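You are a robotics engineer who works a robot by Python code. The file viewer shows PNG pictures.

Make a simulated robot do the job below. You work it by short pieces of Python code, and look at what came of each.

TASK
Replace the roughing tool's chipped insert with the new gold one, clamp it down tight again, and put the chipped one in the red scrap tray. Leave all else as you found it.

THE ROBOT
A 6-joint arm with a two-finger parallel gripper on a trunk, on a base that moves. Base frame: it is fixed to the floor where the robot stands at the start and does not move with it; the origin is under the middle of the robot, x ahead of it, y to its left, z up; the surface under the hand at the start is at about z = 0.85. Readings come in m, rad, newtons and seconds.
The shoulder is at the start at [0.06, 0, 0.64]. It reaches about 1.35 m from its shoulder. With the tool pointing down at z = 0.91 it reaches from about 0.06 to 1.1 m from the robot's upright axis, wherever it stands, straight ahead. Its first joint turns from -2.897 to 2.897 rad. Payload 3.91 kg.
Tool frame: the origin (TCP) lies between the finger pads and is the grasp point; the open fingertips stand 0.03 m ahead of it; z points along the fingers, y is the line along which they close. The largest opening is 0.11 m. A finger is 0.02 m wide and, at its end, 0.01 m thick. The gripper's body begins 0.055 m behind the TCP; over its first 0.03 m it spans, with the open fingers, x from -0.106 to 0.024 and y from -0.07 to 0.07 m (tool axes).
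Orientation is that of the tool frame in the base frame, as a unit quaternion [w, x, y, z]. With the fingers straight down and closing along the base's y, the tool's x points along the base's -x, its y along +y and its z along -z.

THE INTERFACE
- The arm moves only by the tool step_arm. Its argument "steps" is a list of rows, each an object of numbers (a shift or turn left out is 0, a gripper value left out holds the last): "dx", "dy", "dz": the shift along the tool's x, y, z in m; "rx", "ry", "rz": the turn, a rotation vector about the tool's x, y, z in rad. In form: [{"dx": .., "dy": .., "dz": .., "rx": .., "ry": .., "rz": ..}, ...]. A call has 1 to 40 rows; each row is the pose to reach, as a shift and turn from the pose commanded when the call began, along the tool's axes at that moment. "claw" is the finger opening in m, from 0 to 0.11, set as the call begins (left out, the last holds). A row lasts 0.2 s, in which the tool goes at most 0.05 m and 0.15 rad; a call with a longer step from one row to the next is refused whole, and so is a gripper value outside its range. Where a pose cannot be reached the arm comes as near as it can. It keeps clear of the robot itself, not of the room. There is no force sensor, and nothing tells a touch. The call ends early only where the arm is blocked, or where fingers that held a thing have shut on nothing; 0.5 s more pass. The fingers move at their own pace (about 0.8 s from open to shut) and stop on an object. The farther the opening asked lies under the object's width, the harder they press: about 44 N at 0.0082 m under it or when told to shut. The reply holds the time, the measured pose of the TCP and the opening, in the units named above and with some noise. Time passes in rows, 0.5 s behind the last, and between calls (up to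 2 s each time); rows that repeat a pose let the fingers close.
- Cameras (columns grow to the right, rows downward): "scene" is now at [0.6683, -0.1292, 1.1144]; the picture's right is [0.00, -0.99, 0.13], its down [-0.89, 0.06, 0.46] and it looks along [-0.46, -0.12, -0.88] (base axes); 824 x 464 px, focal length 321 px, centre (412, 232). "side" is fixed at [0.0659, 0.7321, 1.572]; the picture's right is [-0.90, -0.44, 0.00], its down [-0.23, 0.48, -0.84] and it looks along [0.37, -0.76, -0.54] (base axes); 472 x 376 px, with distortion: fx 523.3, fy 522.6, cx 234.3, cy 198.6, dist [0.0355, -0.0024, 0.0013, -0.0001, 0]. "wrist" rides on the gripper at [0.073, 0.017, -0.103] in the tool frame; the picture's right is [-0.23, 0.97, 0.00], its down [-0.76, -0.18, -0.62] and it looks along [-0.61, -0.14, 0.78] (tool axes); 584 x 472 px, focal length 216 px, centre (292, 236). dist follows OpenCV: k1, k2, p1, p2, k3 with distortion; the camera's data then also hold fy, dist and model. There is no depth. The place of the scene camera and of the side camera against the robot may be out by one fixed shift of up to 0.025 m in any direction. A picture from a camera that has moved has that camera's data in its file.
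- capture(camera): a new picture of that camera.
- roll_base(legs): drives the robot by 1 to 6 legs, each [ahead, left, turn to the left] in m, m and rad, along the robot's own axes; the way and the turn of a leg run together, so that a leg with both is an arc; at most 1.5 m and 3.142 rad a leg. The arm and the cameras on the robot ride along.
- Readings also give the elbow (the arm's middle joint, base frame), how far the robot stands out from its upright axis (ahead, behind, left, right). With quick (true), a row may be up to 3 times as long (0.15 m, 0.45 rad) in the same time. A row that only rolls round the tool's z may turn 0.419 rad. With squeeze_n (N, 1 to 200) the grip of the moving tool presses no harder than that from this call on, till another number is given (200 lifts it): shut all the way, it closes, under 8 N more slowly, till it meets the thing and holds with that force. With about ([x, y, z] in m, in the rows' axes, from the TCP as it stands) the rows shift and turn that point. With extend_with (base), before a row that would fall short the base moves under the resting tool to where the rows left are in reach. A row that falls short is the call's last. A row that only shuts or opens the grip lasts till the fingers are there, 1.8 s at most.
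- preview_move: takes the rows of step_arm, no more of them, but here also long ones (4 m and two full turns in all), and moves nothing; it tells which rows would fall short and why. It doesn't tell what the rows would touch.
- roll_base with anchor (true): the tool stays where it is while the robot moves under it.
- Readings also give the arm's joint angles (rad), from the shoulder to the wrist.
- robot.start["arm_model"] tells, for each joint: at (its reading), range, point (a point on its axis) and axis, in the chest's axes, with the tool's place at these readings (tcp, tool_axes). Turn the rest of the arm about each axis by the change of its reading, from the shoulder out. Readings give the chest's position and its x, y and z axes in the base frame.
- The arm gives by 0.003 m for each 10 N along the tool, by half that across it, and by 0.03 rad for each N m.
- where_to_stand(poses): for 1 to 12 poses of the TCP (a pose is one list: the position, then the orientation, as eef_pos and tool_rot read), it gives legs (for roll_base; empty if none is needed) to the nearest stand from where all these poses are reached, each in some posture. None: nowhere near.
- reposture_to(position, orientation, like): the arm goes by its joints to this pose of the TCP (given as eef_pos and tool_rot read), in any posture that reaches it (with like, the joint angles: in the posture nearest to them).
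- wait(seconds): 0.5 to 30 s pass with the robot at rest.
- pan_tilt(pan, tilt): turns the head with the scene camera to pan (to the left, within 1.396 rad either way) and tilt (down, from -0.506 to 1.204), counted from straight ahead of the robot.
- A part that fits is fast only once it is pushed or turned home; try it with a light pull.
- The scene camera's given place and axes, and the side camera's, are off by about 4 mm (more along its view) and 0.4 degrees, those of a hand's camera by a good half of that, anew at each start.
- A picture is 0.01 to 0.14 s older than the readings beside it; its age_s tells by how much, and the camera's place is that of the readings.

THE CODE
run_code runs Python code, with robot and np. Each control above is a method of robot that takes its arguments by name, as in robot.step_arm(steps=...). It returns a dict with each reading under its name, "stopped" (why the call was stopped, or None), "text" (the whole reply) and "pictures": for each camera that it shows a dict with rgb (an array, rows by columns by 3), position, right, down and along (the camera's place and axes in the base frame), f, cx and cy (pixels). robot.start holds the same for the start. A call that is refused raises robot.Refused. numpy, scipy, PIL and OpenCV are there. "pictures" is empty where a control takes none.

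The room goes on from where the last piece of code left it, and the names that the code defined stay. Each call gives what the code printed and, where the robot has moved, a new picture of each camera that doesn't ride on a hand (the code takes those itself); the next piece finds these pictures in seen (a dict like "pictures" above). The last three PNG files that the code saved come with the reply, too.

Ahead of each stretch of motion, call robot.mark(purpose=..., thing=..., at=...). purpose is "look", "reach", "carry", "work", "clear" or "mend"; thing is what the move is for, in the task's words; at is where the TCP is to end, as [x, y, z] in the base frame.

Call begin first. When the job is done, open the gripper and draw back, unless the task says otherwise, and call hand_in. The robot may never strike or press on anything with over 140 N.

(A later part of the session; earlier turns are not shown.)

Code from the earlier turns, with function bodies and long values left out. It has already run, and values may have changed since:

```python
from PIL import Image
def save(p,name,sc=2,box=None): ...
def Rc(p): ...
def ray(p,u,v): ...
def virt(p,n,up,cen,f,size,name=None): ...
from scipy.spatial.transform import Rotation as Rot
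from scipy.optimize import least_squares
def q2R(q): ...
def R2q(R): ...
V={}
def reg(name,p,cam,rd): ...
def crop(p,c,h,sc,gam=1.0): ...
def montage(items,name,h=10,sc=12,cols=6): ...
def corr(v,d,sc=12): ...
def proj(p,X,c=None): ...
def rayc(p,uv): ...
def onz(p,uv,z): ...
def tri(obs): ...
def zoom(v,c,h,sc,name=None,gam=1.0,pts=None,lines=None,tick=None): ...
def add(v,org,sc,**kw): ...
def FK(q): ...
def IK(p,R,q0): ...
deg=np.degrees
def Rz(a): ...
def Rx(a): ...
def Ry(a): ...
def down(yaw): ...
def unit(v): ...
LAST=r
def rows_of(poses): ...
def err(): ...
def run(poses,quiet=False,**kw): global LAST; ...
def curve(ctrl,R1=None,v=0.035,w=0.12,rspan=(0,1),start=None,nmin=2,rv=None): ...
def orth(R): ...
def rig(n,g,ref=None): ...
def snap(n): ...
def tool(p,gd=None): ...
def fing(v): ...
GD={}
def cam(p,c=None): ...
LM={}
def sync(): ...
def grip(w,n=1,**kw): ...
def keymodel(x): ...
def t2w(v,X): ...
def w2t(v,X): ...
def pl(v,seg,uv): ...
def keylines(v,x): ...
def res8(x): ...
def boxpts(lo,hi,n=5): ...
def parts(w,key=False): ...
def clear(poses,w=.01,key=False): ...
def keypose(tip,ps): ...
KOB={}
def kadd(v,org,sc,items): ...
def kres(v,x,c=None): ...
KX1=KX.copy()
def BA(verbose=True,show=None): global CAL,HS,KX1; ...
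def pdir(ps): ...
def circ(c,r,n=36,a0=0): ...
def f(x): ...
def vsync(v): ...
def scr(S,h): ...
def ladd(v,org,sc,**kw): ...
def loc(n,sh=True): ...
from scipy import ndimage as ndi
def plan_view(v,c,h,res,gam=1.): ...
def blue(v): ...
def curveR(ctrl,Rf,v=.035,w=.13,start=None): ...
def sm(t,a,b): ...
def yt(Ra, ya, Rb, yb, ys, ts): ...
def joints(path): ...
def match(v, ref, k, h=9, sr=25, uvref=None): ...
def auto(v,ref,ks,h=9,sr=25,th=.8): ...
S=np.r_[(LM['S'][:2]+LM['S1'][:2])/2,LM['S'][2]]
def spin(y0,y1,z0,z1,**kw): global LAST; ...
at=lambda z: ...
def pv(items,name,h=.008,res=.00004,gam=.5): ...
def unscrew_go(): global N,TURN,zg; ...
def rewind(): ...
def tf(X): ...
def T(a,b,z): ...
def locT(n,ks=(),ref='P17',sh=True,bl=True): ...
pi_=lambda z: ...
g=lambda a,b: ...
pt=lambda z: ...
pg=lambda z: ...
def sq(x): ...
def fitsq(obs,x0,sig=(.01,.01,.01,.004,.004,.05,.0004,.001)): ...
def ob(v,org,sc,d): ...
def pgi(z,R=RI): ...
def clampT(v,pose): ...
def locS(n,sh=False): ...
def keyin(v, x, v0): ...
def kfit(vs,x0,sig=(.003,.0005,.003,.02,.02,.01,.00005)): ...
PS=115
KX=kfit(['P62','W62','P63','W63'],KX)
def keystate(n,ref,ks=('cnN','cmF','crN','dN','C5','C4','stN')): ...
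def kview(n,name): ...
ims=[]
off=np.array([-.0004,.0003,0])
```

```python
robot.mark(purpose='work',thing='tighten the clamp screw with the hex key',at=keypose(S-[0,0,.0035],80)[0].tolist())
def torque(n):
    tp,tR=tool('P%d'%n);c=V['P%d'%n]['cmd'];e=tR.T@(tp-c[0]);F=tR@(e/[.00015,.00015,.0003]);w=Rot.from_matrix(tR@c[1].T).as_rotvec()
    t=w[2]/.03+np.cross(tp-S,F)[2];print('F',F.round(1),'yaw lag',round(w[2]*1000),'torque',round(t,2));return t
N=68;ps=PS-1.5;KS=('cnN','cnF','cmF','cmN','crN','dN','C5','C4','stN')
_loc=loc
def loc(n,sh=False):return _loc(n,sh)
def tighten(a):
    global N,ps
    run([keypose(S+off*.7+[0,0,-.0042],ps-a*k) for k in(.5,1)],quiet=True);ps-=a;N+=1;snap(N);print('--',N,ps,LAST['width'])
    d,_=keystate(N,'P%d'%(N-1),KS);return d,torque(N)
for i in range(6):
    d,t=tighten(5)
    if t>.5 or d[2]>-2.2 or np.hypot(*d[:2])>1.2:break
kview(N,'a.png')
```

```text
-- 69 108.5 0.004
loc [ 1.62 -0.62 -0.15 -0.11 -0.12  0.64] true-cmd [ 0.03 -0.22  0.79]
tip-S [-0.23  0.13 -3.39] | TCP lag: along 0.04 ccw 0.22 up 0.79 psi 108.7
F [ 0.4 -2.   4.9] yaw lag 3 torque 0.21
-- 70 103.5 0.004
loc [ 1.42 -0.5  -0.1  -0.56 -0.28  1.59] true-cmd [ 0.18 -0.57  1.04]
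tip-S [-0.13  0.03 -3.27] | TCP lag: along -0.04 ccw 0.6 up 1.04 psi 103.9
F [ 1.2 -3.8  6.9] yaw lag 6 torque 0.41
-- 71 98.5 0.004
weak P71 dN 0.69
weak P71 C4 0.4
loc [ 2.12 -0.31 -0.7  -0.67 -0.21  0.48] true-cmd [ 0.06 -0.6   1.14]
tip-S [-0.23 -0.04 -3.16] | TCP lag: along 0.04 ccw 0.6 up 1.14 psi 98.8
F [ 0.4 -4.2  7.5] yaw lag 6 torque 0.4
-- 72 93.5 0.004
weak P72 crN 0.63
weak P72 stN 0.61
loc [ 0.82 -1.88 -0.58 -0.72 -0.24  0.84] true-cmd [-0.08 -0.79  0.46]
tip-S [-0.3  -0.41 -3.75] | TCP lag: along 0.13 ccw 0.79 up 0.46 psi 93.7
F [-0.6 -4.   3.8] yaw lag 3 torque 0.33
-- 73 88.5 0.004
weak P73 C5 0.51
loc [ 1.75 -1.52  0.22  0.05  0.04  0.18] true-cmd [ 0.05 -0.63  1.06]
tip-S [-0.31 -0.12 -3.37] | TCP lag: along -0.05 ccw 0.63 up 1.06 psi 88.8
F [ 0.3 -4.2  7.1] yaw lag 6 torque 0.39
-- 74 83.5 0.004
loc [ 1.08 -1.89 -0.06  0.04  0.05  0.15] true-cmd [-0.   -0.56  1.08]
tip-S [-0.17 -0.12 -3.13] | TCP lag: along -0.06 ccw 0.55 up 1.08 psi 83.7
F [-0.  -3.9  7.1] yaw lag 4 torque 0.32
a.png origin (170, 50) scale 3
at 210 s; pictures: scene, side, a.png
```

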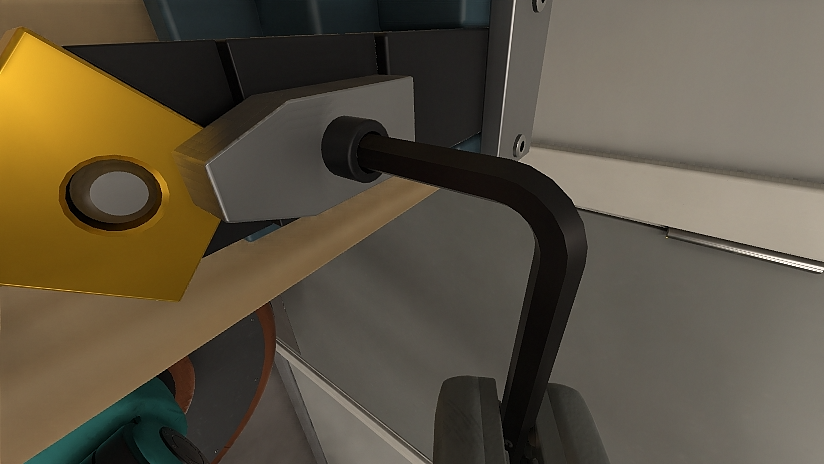

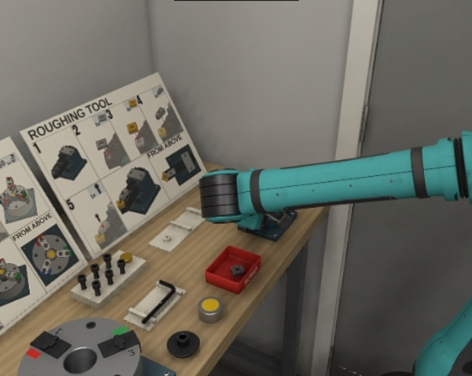

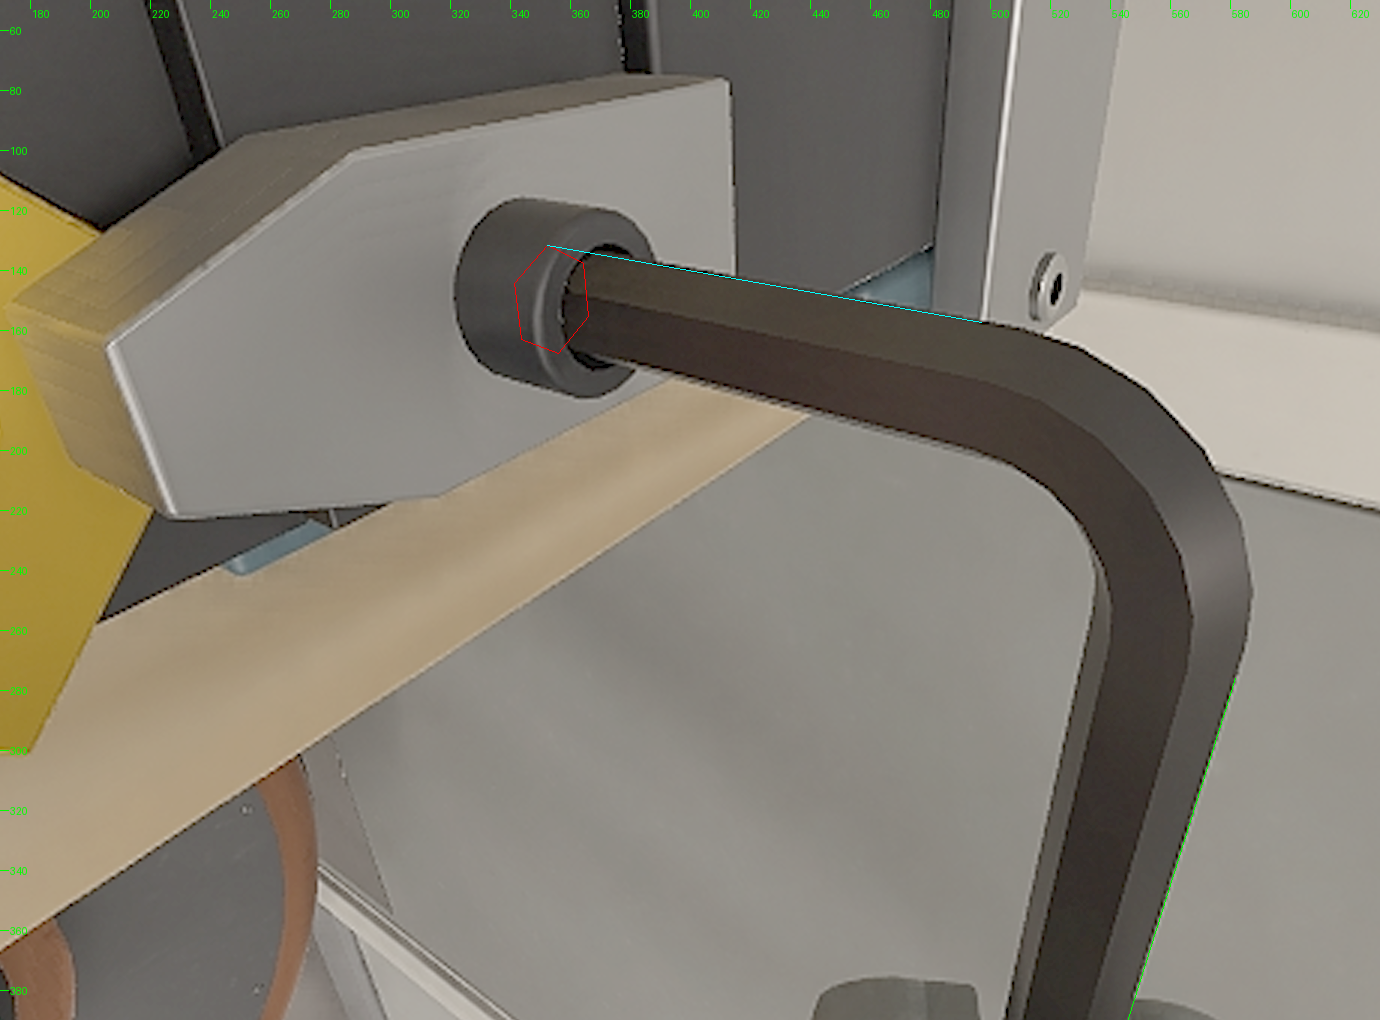

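```python
KS2=('cnN','cnF','cmF','cmN','crF','dF','stF')
def tighten(a):
    global N,ps
    run([keypose(S+off*.7+[0,0,-.0042],ps-a*k) for k in(.5,1)],quiet=True);ps-=a;N+=1;snap(N);print('--',N,ps,LAST['width'])
    d,_=keystate(N,*(('P63',KS) if ps>96 else ('P10',KS2) if ps>72 else ('P9',KS2)));return d,torque(N)
for i in range(6):
    d,t=tighten(6)
    if t>.7 or d[2]>-2.2 or np.hypot(*d[:2])>1.2:break
kview(N,'a.png');print(LAST['joint angles'])
```

```text
-- 75 77.5 0.004
weak P75 cmN 0.62
weak P75 stF 0.6
loc [ 1.75 -0.61 -0.49  0.06  0.19  0.36] true-cmd [ 0.24 -0.7   1.05]
tip-S [ 0.12 -0.29 -3.11] | TCP lag: along -0.38 ccw 0.63 up 1.05 psi 77.7
F [ 1.6 -4.6  7. ] yaw lag 4 torque 0.29
-- 76 71.5 0.004
weak P76 cnN 0.63
loc [ 2.78 -0.27  0.25  0.28  0.14  0.25] true-cmd [ 0.15 -1.16  1.19]
tip-S [ 0.33 -0.43 -2.98] | TCP lag: along -0.5 ccw 1.06 up 1.19 psi 72.1
F [ 1.3 -6.9  8.5] yaw lag 10 torque 0.57
-- 77 65.5 0.004
weak P77 cnN 0.55
loc [ 1.63 -0.73 -1.75  0.14  0.2   0.51] true-cmd [ 0.15 -1.15  0.99]
tip-S [-0.09 -1.05 -3.07] | TCP lag: along -0.61 ccw 0.99 up 0.99 psi 65.6
F [ 1.4 -6.7  7.2] yaw lag 2 torque 0.27
-- 78 59.5 0.004
weak P78 cnN 0.51
loc [ 2.41 -1.55 -0.2  -0.13  0.07  0.06] true-cmd [ 0.17 -0.99  1.04]
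tip-S [-0.33 -0.94 -3.16] | TCP lag: along -0.64 ccw 0.76 up 1.04 psi 59.4
F [ 1.3 -6.2  7.1] yaw lag -2 torque 0.09
-- 79 53.5 0.004
weak P79 cnN 0.53
weak P79 cmN 0.72
loc [ 1.53 -0.56 -1.07 -0.07  0.15  0.12] true-cmd [-0.13 -1.16  0.77]
tip-S [-0.46 -1.18 -3.23] | TCP lag: along -0.59 ccw 1.01 up 0.77 psi 53.5
F [-0.1 -6.6  6. ] yaw lag -1 torque 0.17
a.png origin (170, 50) scale 3
[-0.082, -0.176, 0.0, 2.105, -0.773, 1.93, 0.721]
at 215 s; pictures: scene, side, a.png
```

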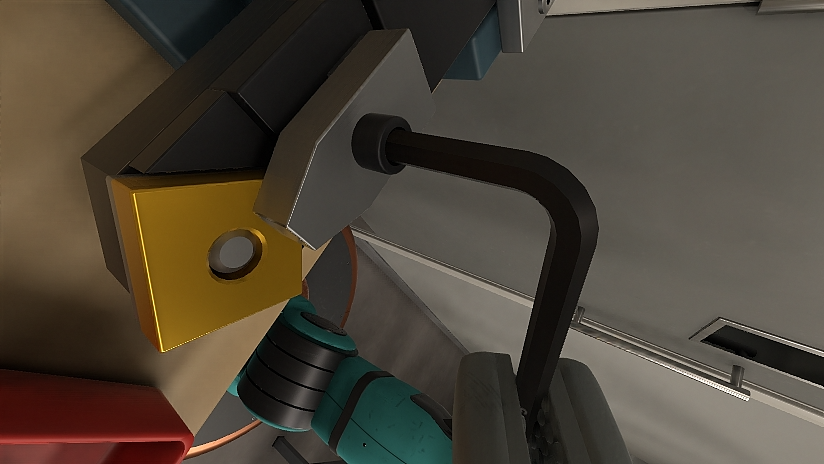

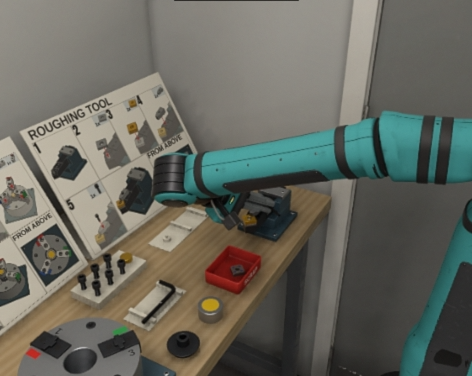

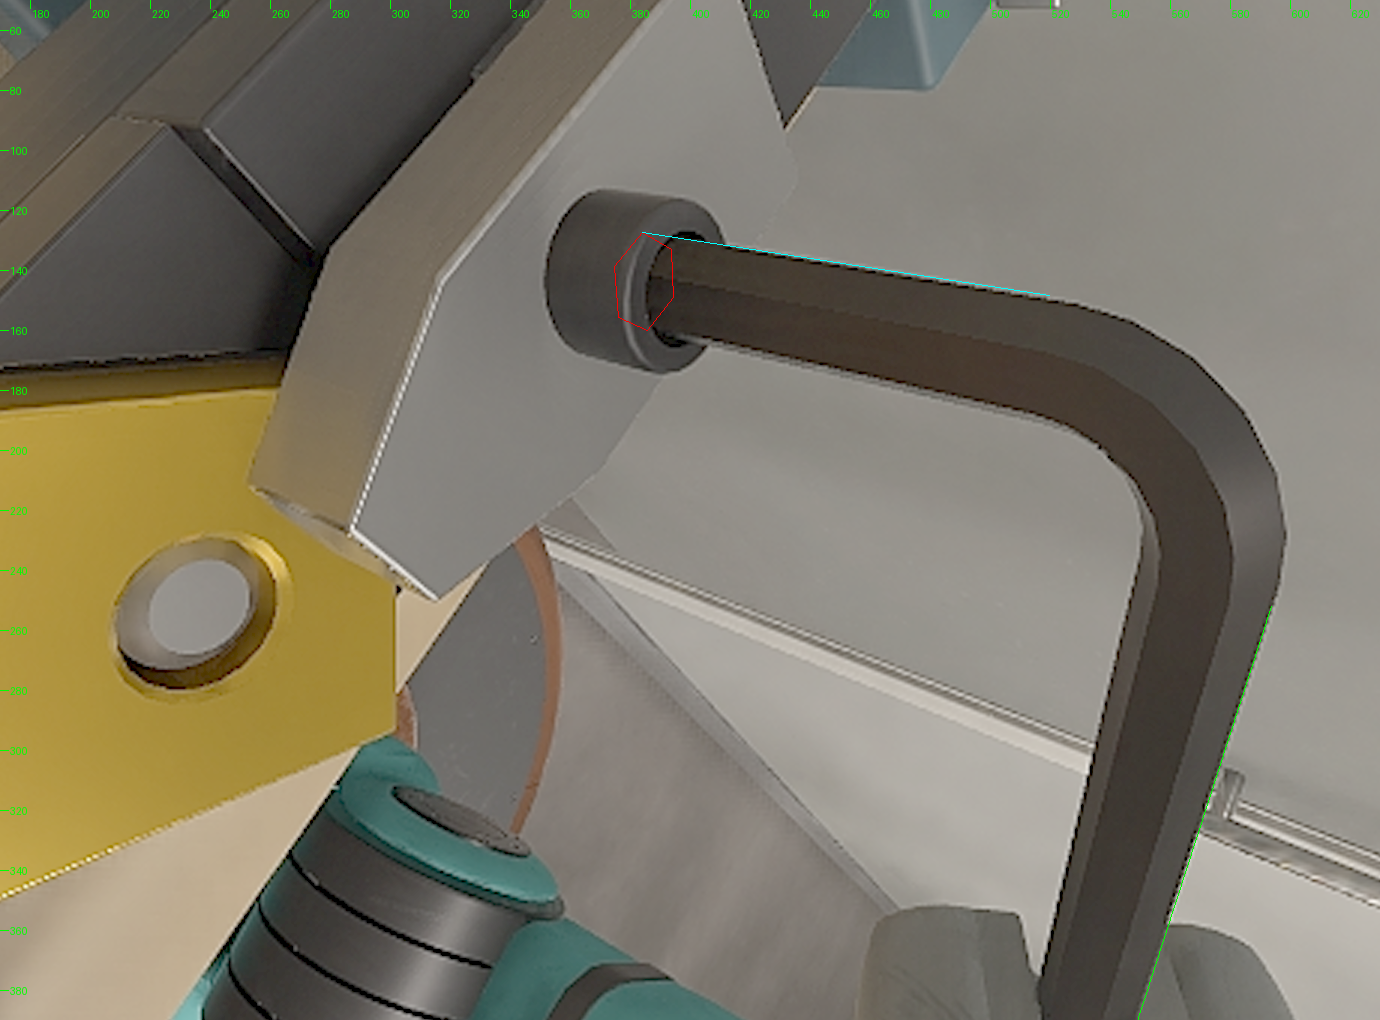

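```python
o2=np.array([-.0003,.0002,0])
path=[keypose(S+o2+[0,0,z],a) for z,a in[(-.003,55),(0,56),(.004,57),(.005,63),(.005,70),(.005,77),(.005,84),(.005,91),(.005,98),(.005,105),(.005,112),(.005,117)]]
run(path);N+=1;snap(N);print(N);d,_=keystate(N,'P63',KS);kview(N,'a.png')
pv([('P63',at(.9376)),('P%d'%N,at(.9376)),('P12',at(.9376))],'b.png',h=.0055,res=.00002,gam=.4)
```

```text
t 217.6 n 12 pos [0.4013, -0.1535, 0.9888] w 0.004 err mm [-2.   1.1  1.9] mrad [-8. -4. -4.] q [-0.014, -0.576, 0.0, 2.36, -1.084, 1.066, -0.037] stopped None
80
loc [ 2.61 -0.73 -1.31  0.04  0.51 -2.99] true-cmd [0.57 0.38 0.63]
tip-S [0.37 0.12 5.7 ] | TCP lag: along -0.68 ccw -0.08 up 0.63 psi 116.7
a.png origin (170, 50) scale 3
at 218 s; pictures: scene, side, a.png, b.png
```

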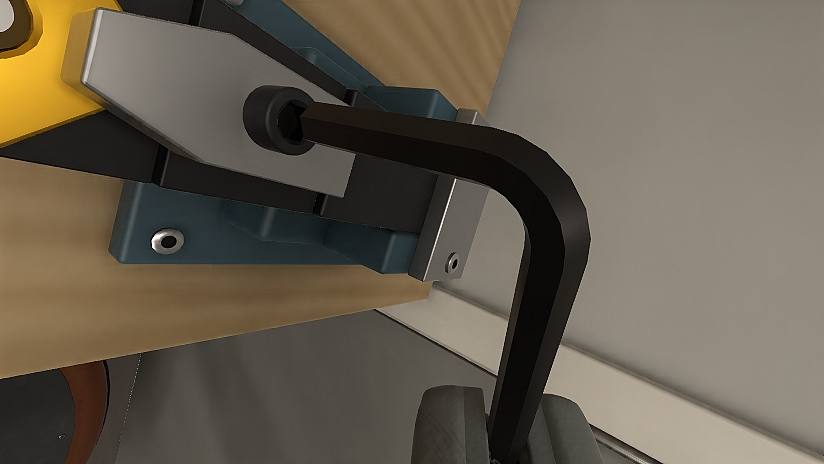

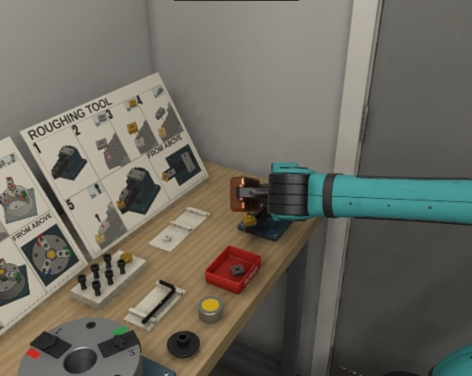

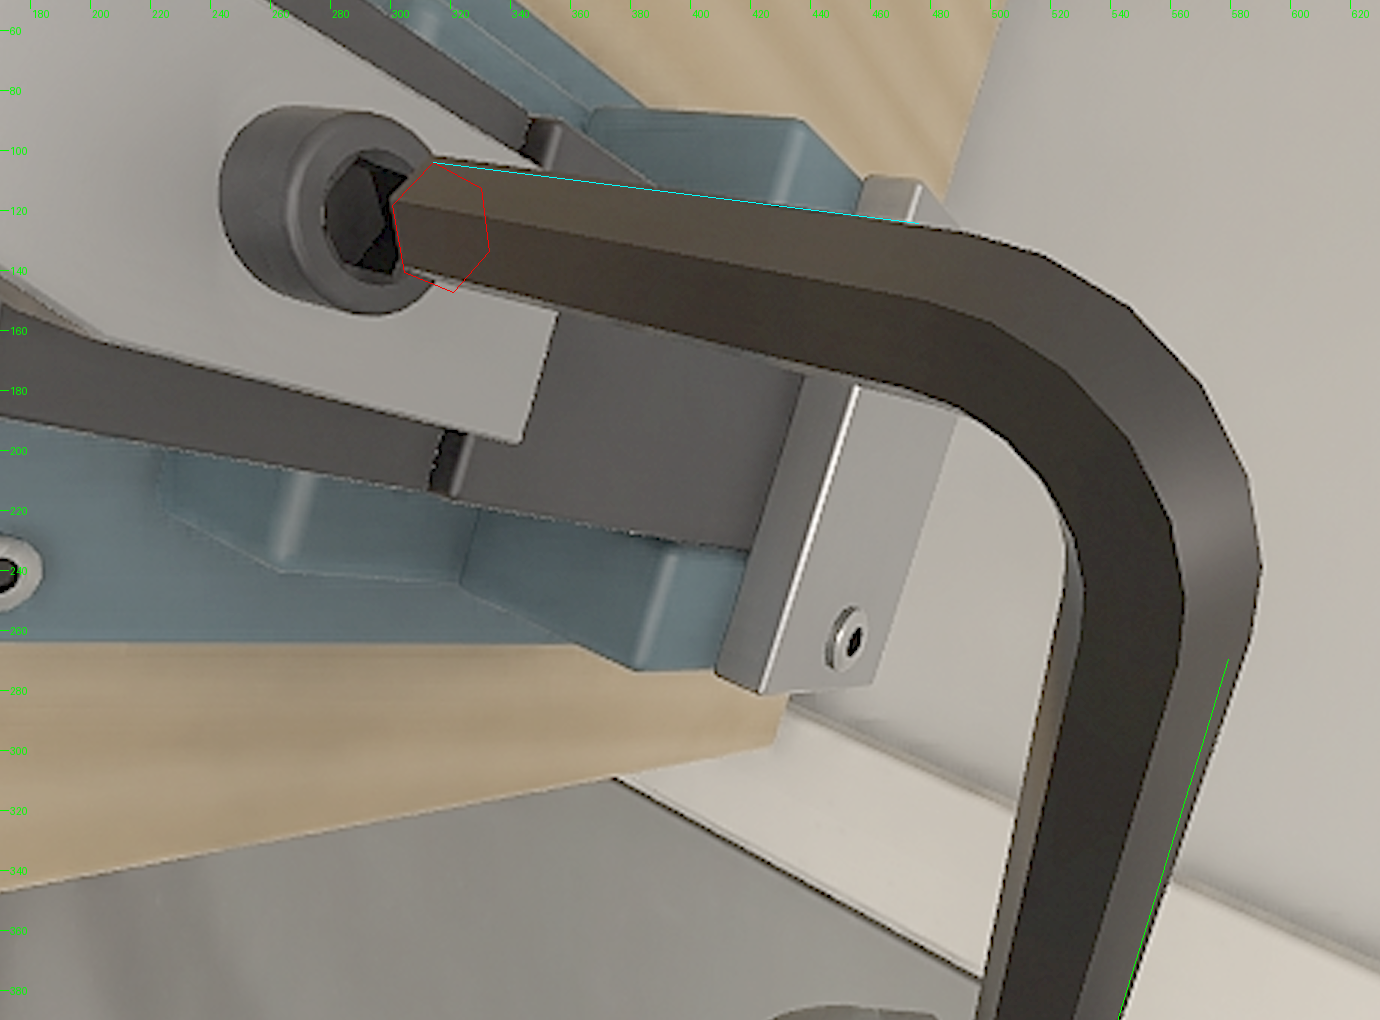

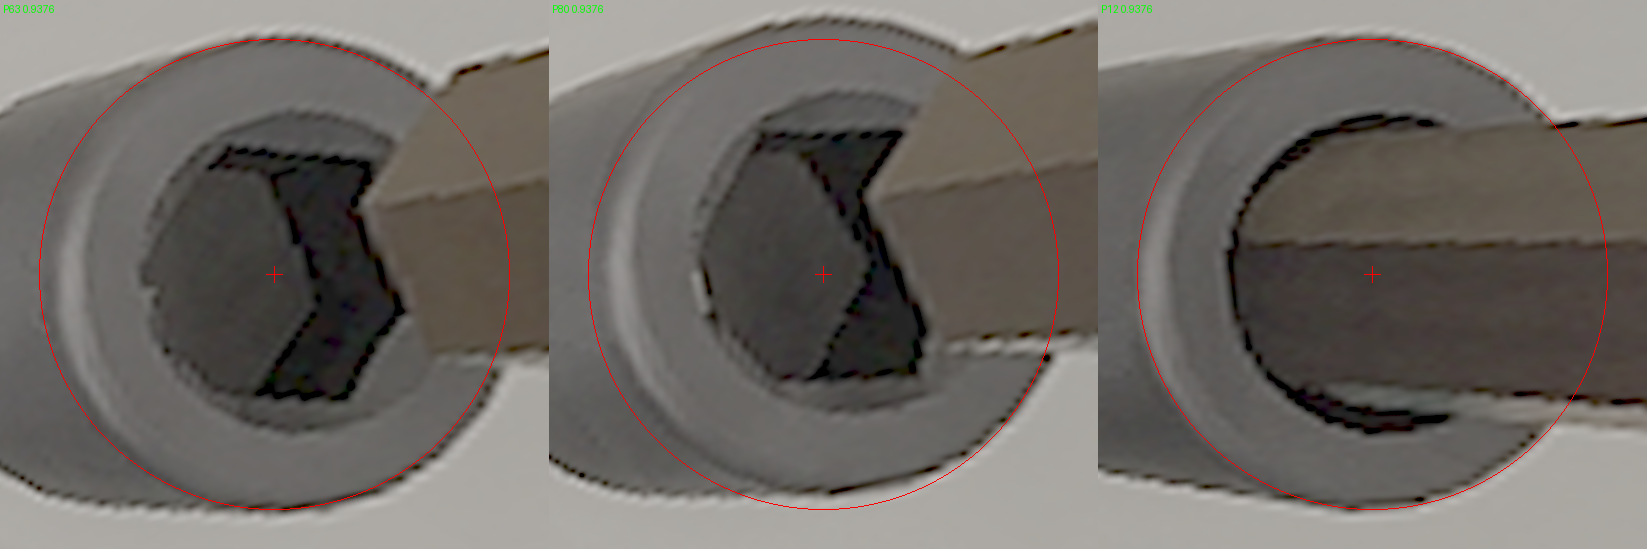

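```python
loc(80,True)
kadd('P80',(170,50),3,[('v',0,(431,154)),('v',1,(392,197)),('v',2,(401,266)),('S',0,(950,227)),('S',1,(900,293)),('S',3,(920,394)),('L',0,(1252,640)),('L',0,(1125,1010))])
L=keylines('P80',KX)
zoom('P80',(300,140),(260,130),3,'a.png',0.5,pts=[LM[k] for k in('S2','cnF','cnN','cmF','cmN','crF','crN','C3','C4','C5','dN','stN')])
m=keymodel(KX)
ims=[np.array(zoom(v,(305,192),(42,58),8,None,.6,lines=[t2w(v,m['Sc']),t2w(v,m['Lc'])])) for v in('W63','W80')];Image.fromarray(np.hstack(ims)).save('b.png')
```

```text
P80 {'cnN': [1.2, -1.9], 'cmF': [0.0, -1.3], 'cmN': [3.2, -0.9], 'crN': [-0.3, 0.4], 'dN': [-2.9, 0.4], 'C5': [0.7, 0.4], 'C4': [-1.0, 0.4], 'stN': [-1.1, 1.9]}
loc [ 2.61 -0.73 -1.31  0.04  0.52 -3.04] true-cmd [0.57 0.38 0.63]
a.png origin (40, 10) scale 3
at 218 s; pictures: a.png, b.png
```

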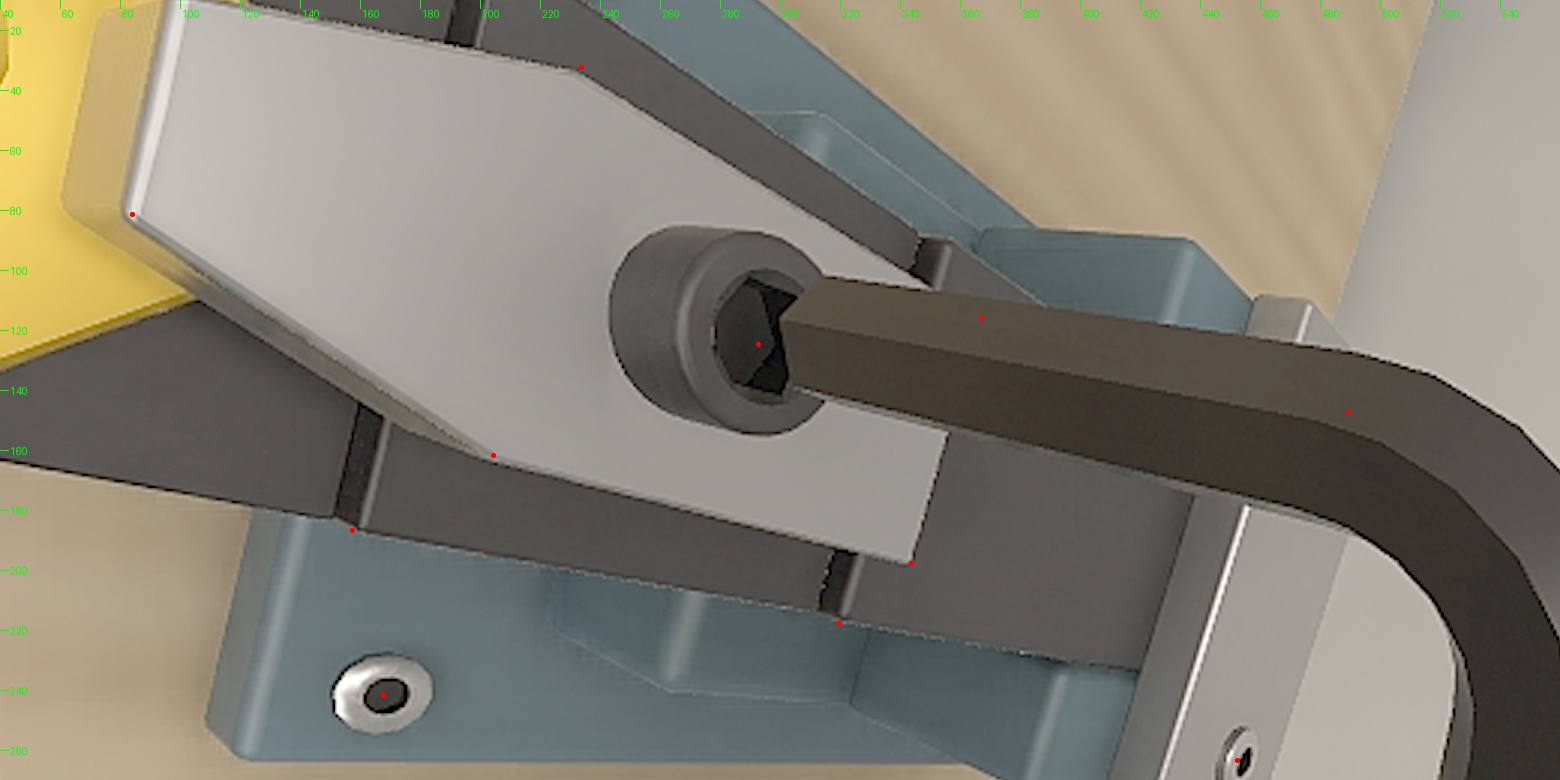

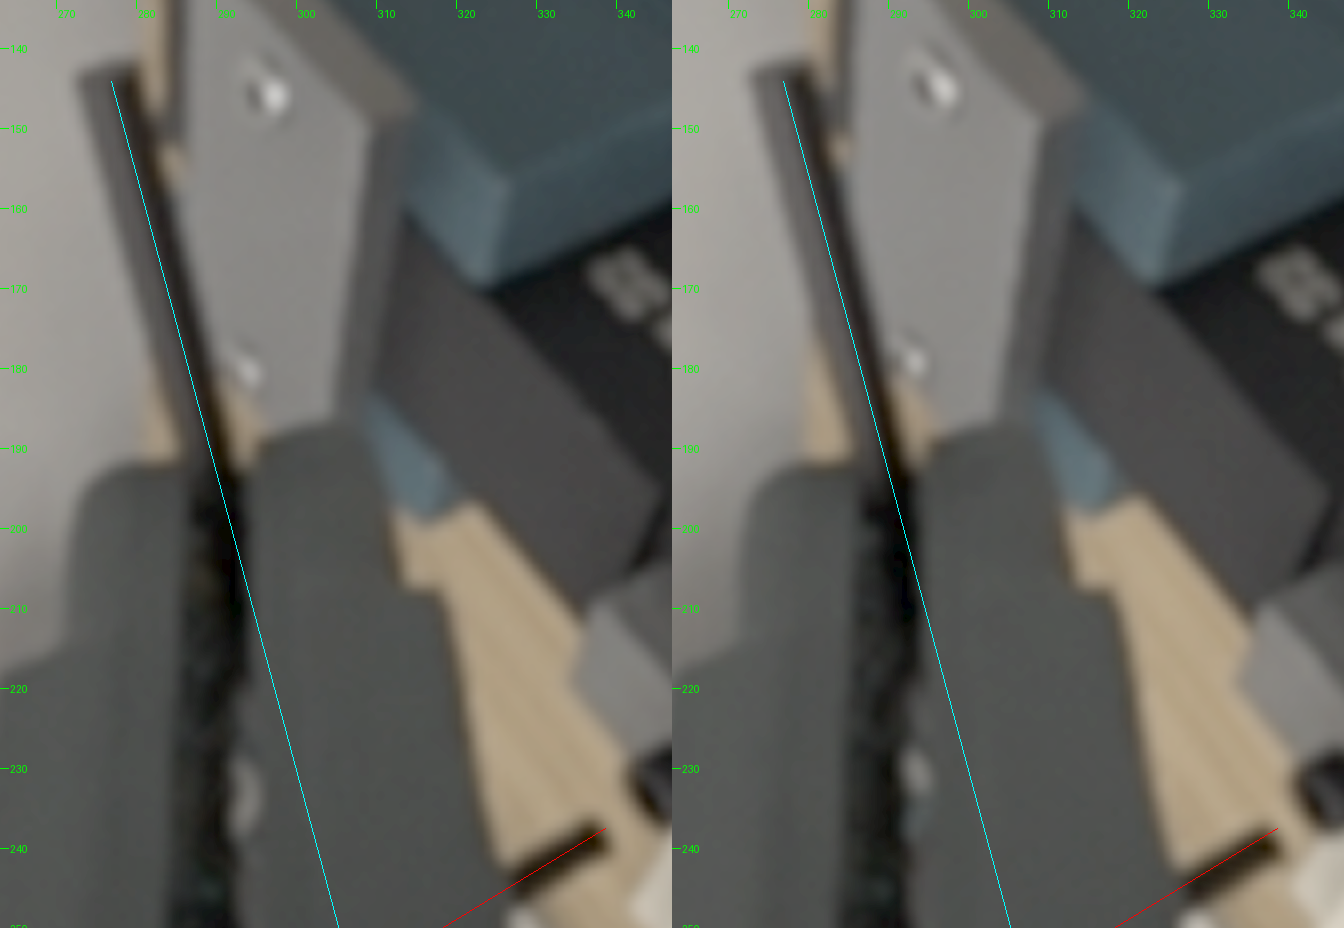

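```python
kadd('W80',(0,0),1,[('tip',0,(338.3,239.05)),('end',0,(276.5,143.1))])
KX=kfit(['P80','W80'],KX,(.001,.0001,.0005,.01,.02,.003,.00002))
S1=S+[.0003,.0001,0];PS=121
print((t2w('P80',keymodel(KX)['tip'])-S1)*1000)
vsync('P80');off=np.array([-.0002,0,0])
run([keypose(S1+off+[0,0,z],PS) for z in(.003,.001,0.)]);N+=1;snap(N);d,_=keystate(N,'P63',KS);kview(N,'a.png')
```

```text
key [-48.9   -0.16  22.04  10.23 -25.51  -1.67  32.82] tip [-49.27  28.09  38.74] [np.float64(1.9), np.float64(0.3)]
[0.3411 0.6265 6.2448]
vsync [0.6 0.4 0.6] [-5. -2. -5.]
t 218.4 n 3 pos [0.4023, -0.1575, 0.9828] w 0.004 err mm [-2.  -0.2  0.7] mrad [7. 1. 7.] q [0.016, -0.588, 0.0, 2.372, -1.065, 1.005, -0.098] stopped None
loc [ 2.09  0.31 -0.19  0.04  0.54 -1.98] true-cmd [0.05 0.07 0.56]
tip-S [0.03 0.62 0.51] | TCP lag: along -0.07 ccw -0.03 up 0.56 psi 121.1
a.png origin (170, 50) scale 3
at 218 s; pictures: scene, side, a.png
```

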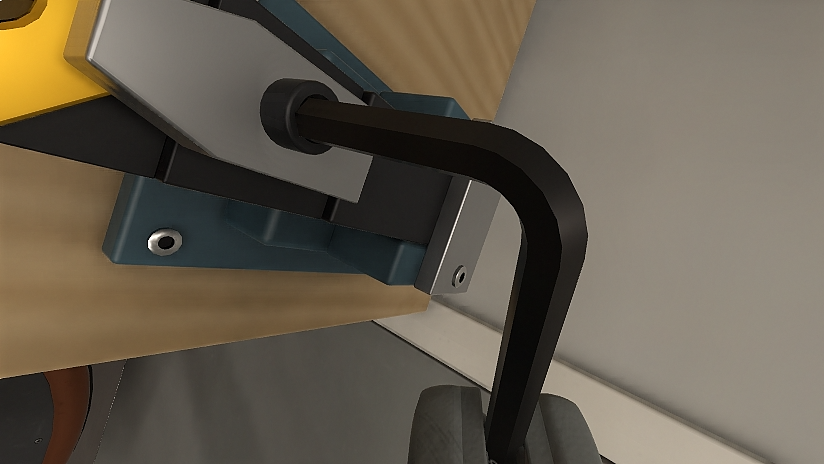

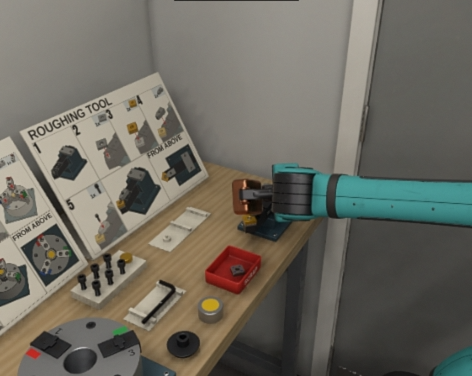

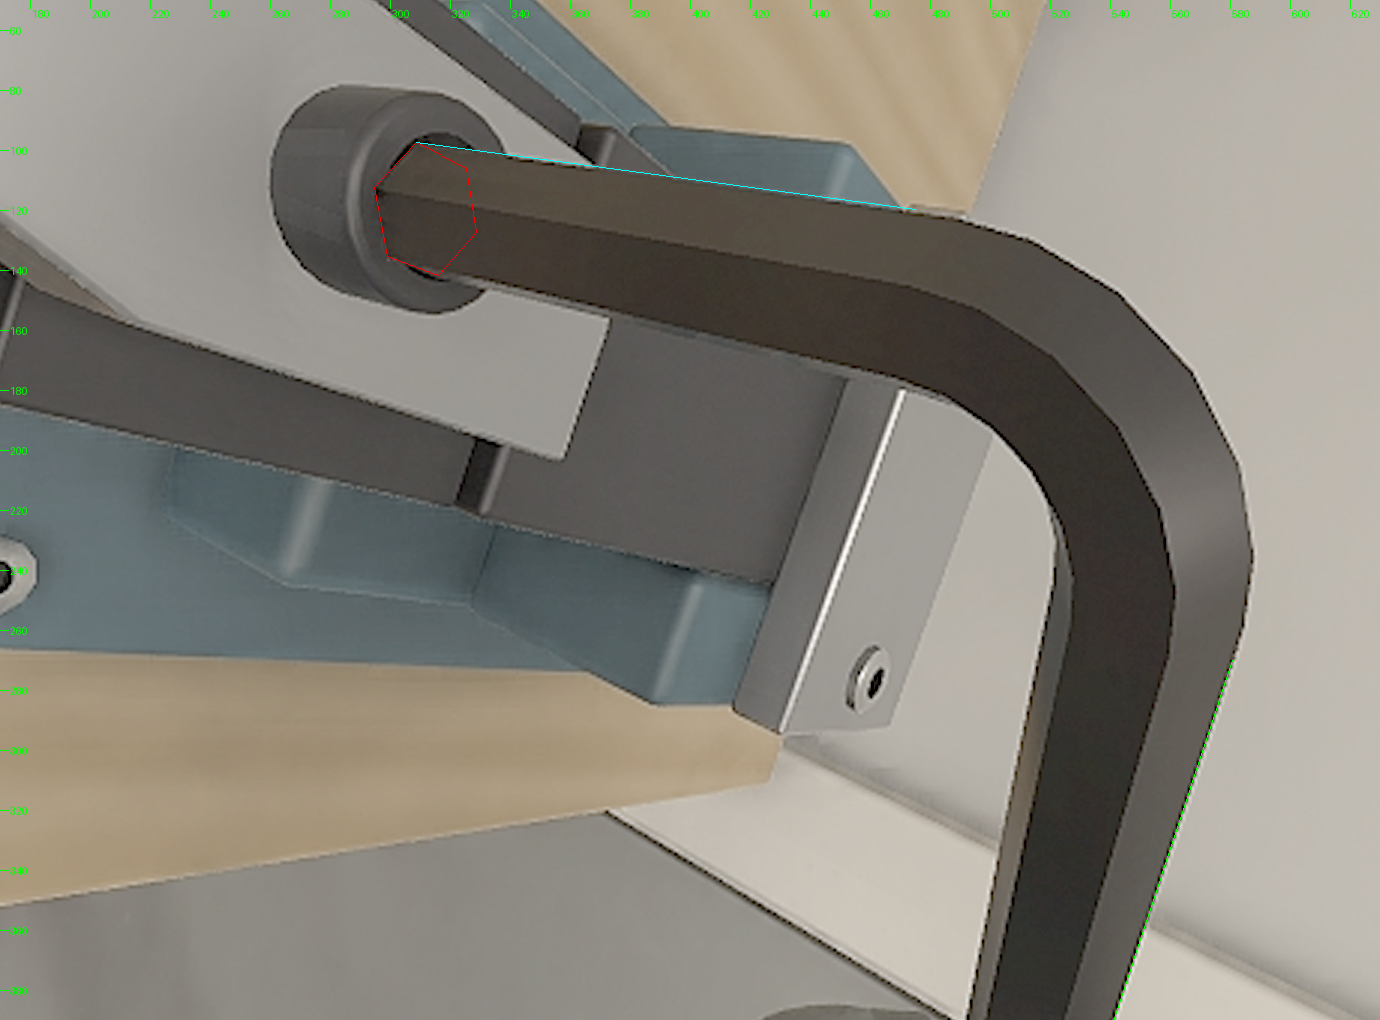

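```python
off=np.array([.0000,-.00045,0])
run([keypose(S1+off+[0,0,z],PS+a) for z,a in((-.0008,0),(-.002,.5),(-.003,1.5),(-.004,-1.5))]);N+=1;snap(N);d,_=keystate(N,'P63',KS);kview(N,'a.png');ps=PS-1.5
```

```text
t 219.7 n 4 pos [0.4017, -0.1559, 0.9786] w 0.004 err mm [-2.7  0.4  0.5] mrad [ 2. -6.  6.] q [0.002, -0.578, 0.0, 2.375, -1.082, 1.031, -0.058] stopped None
loc [ 2.67 -0.7  -0.22  0.24  0.77 -0.77] true-cmd [ 0.   -0.26  0.32]
tip-S [ 0.36 -0.25 -3.56] | TCP lag: along 0.13 ccw 0.23 up 0.32 psi 119.8
a.png origin (170, 50) scale 3
at 220 s; pictures: scene, side, a.png
```

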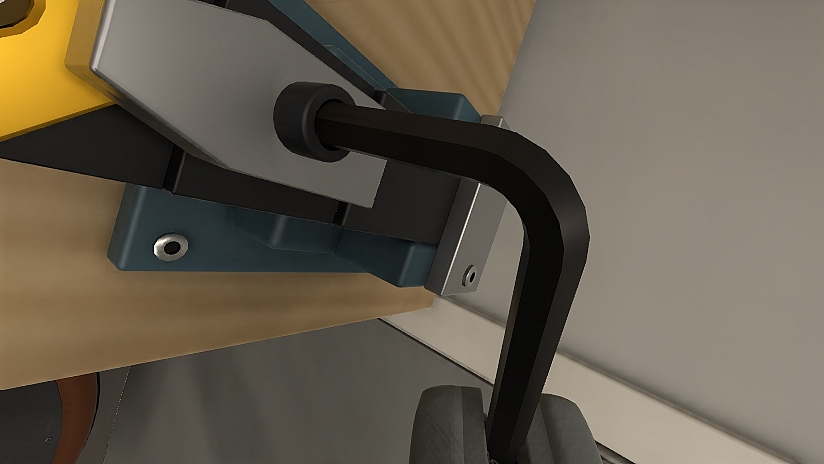

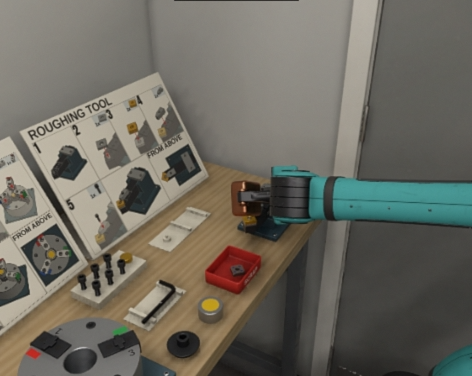

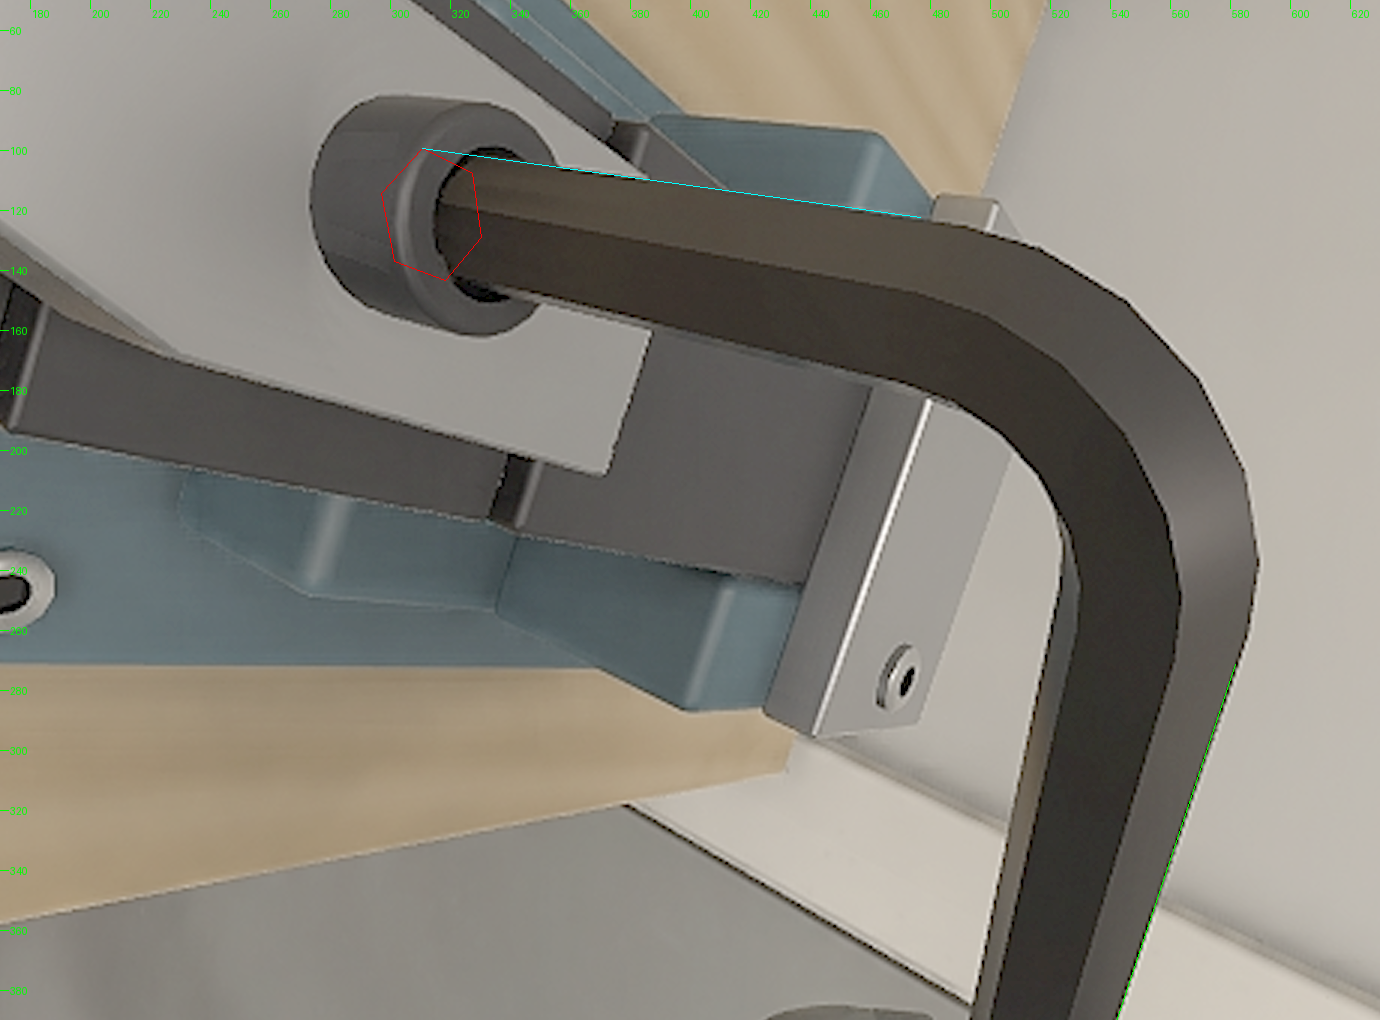

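```python
def kedges(v,x,rng=14):
    m=keymodel(x);I=np.asarray(V[v]['rgb']).mean(-1);out=[]
    for k,i,j,ts in(('L',0,3,(.02,.08,.15,.22,.28)),('L',3,0,(.04,.1,.16,.22,.28)),('S',0,3,(.05,.2,.35,.5)),('S',3,0,(.05,.2,.35,.5))):
        A,B=t2w(v,np.array(m[k][i]));A2,B2=t2w(v,np.array(m[k][j]));d=unit(proj(v,A+.3*(B-A))-proj(v,A));nn=np.array([-d[1],d[0]])
        if nn@(proj(v,A2)-proj(v,A))>0:nn=-nn
        for t in ts:
            c=proj(v,A+t*(B-A));s_=np.arange(-rng,rng,.25);pr=ndi.map_coordinates(I,[(c[1]+s_*nn[1]-.5),(c[0]+s_*nn[0]-.5)],order=1);gr=ndi.gaussian_filter1d(pr,3,order=1)
            if gr.max()>1.5:out.append((k,i,c+s_[gr.argmax()]*nn))
    KOB[v]=out
def kslip(v,x0):
    kedges(v,x0)
    def mk(y):
        x=KX.copy();R=Ry(y[2])@Rx(y[3]);g0=KX[:3]+.049*keymodel(KX)['R'][:,0];x[:3]=g0+R@(KX[:3]-g0)+[y[0],0,y[1]];x[3:6]=Rot.from_matrix(R@Rot.from_rotvec(KX[3:6]).as_matrix()).as_rotvec();return x
    so=least_squares(lambda y:np.r_[kres(v,mk(y))/.5,y/[.003,.003,.1,.03]],np.zeros(4),x_scale=1e-3,loss='cauchy')
    print('slip x %.2f z %.2f mm, pivot %.1f roll %.1f deg'%(so.x[0]*1000,so.x[1]*1000,deg(so.x[2]),deg(so.x[3])),'med res',np.median(np.abs(kres(v,mk(so.x)))).round(2),len(KOB[v]));return mk(so.x)
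KC=kslip('P%d'%N,KX)
def tighten(a):
    global N,ps,KC
    run([keypose(S1+[0,-.0002,-.0042],ps-a*k) for k in(.5,1)],quiet=True);ps-=a;N+=1;snap(N);print('--',N,ps,LAST['width'])
    d,_=keystate(N,*(('P63',KS) if ps>96 else ('P10',KS2) if ps>72 else ('P9',KS2)));KC=kslip('P%d'%N,KC);return d,torque(N)
for i in range(11):
    d,t=tighten(6)
    if t>.7 or d[2]>-2.2 or np.hypot(*d[:2])>1.5 or abs(KC[4]-KX[4])>.03:break
kview(N,'a.png');print(LAST['joint angles'])
```

```text
slip x 0.03 z 0.02 mm, pivot -0.3 roll 0.6 deg med res 0.2 18
-- 83 113.5 0.004
loc [ 1.97 -0.66 -0.83  0.52  0.85 -1.44] true-cmd [ 0.17 -1.13  0.72]
tip-S [ 0.45 -0.37 -3.48] | TCP lag: along 0.3 ccw 1.1 up 0.72 psi 114.1
slip x 0.16 z -0.00 mm, pivot 0.1 roll 1.9 deg med res 0.43 17
F [ 0.5 -6.   5.8] yaw lag 11 torque 0.69
-- 84 107.5 0.004
loc [ 1.51 -0.69 -0.38  0.56  0.98 -0.57] true-cmd [ 0.21 -1.74  0.37]
tip-S [ 0.42 -1.3  -3.98] | TCP lag: along 0.35 ccw 1.72 up 0.37 psi 108.2
slip x 0.17 z 0.32 mm, pivot -1.2 roll 0.7 deg med res 0.15 18
F [ 0.3 -8.   4.7] yaw lag 13 torque 0.85
a.png origin (170, 50) scale 3
[-0.08, -0.51, 0.0, 2.34, -1.087, 1.264, 0.112]
at 222 s; pictures: scene, side, a.png
```

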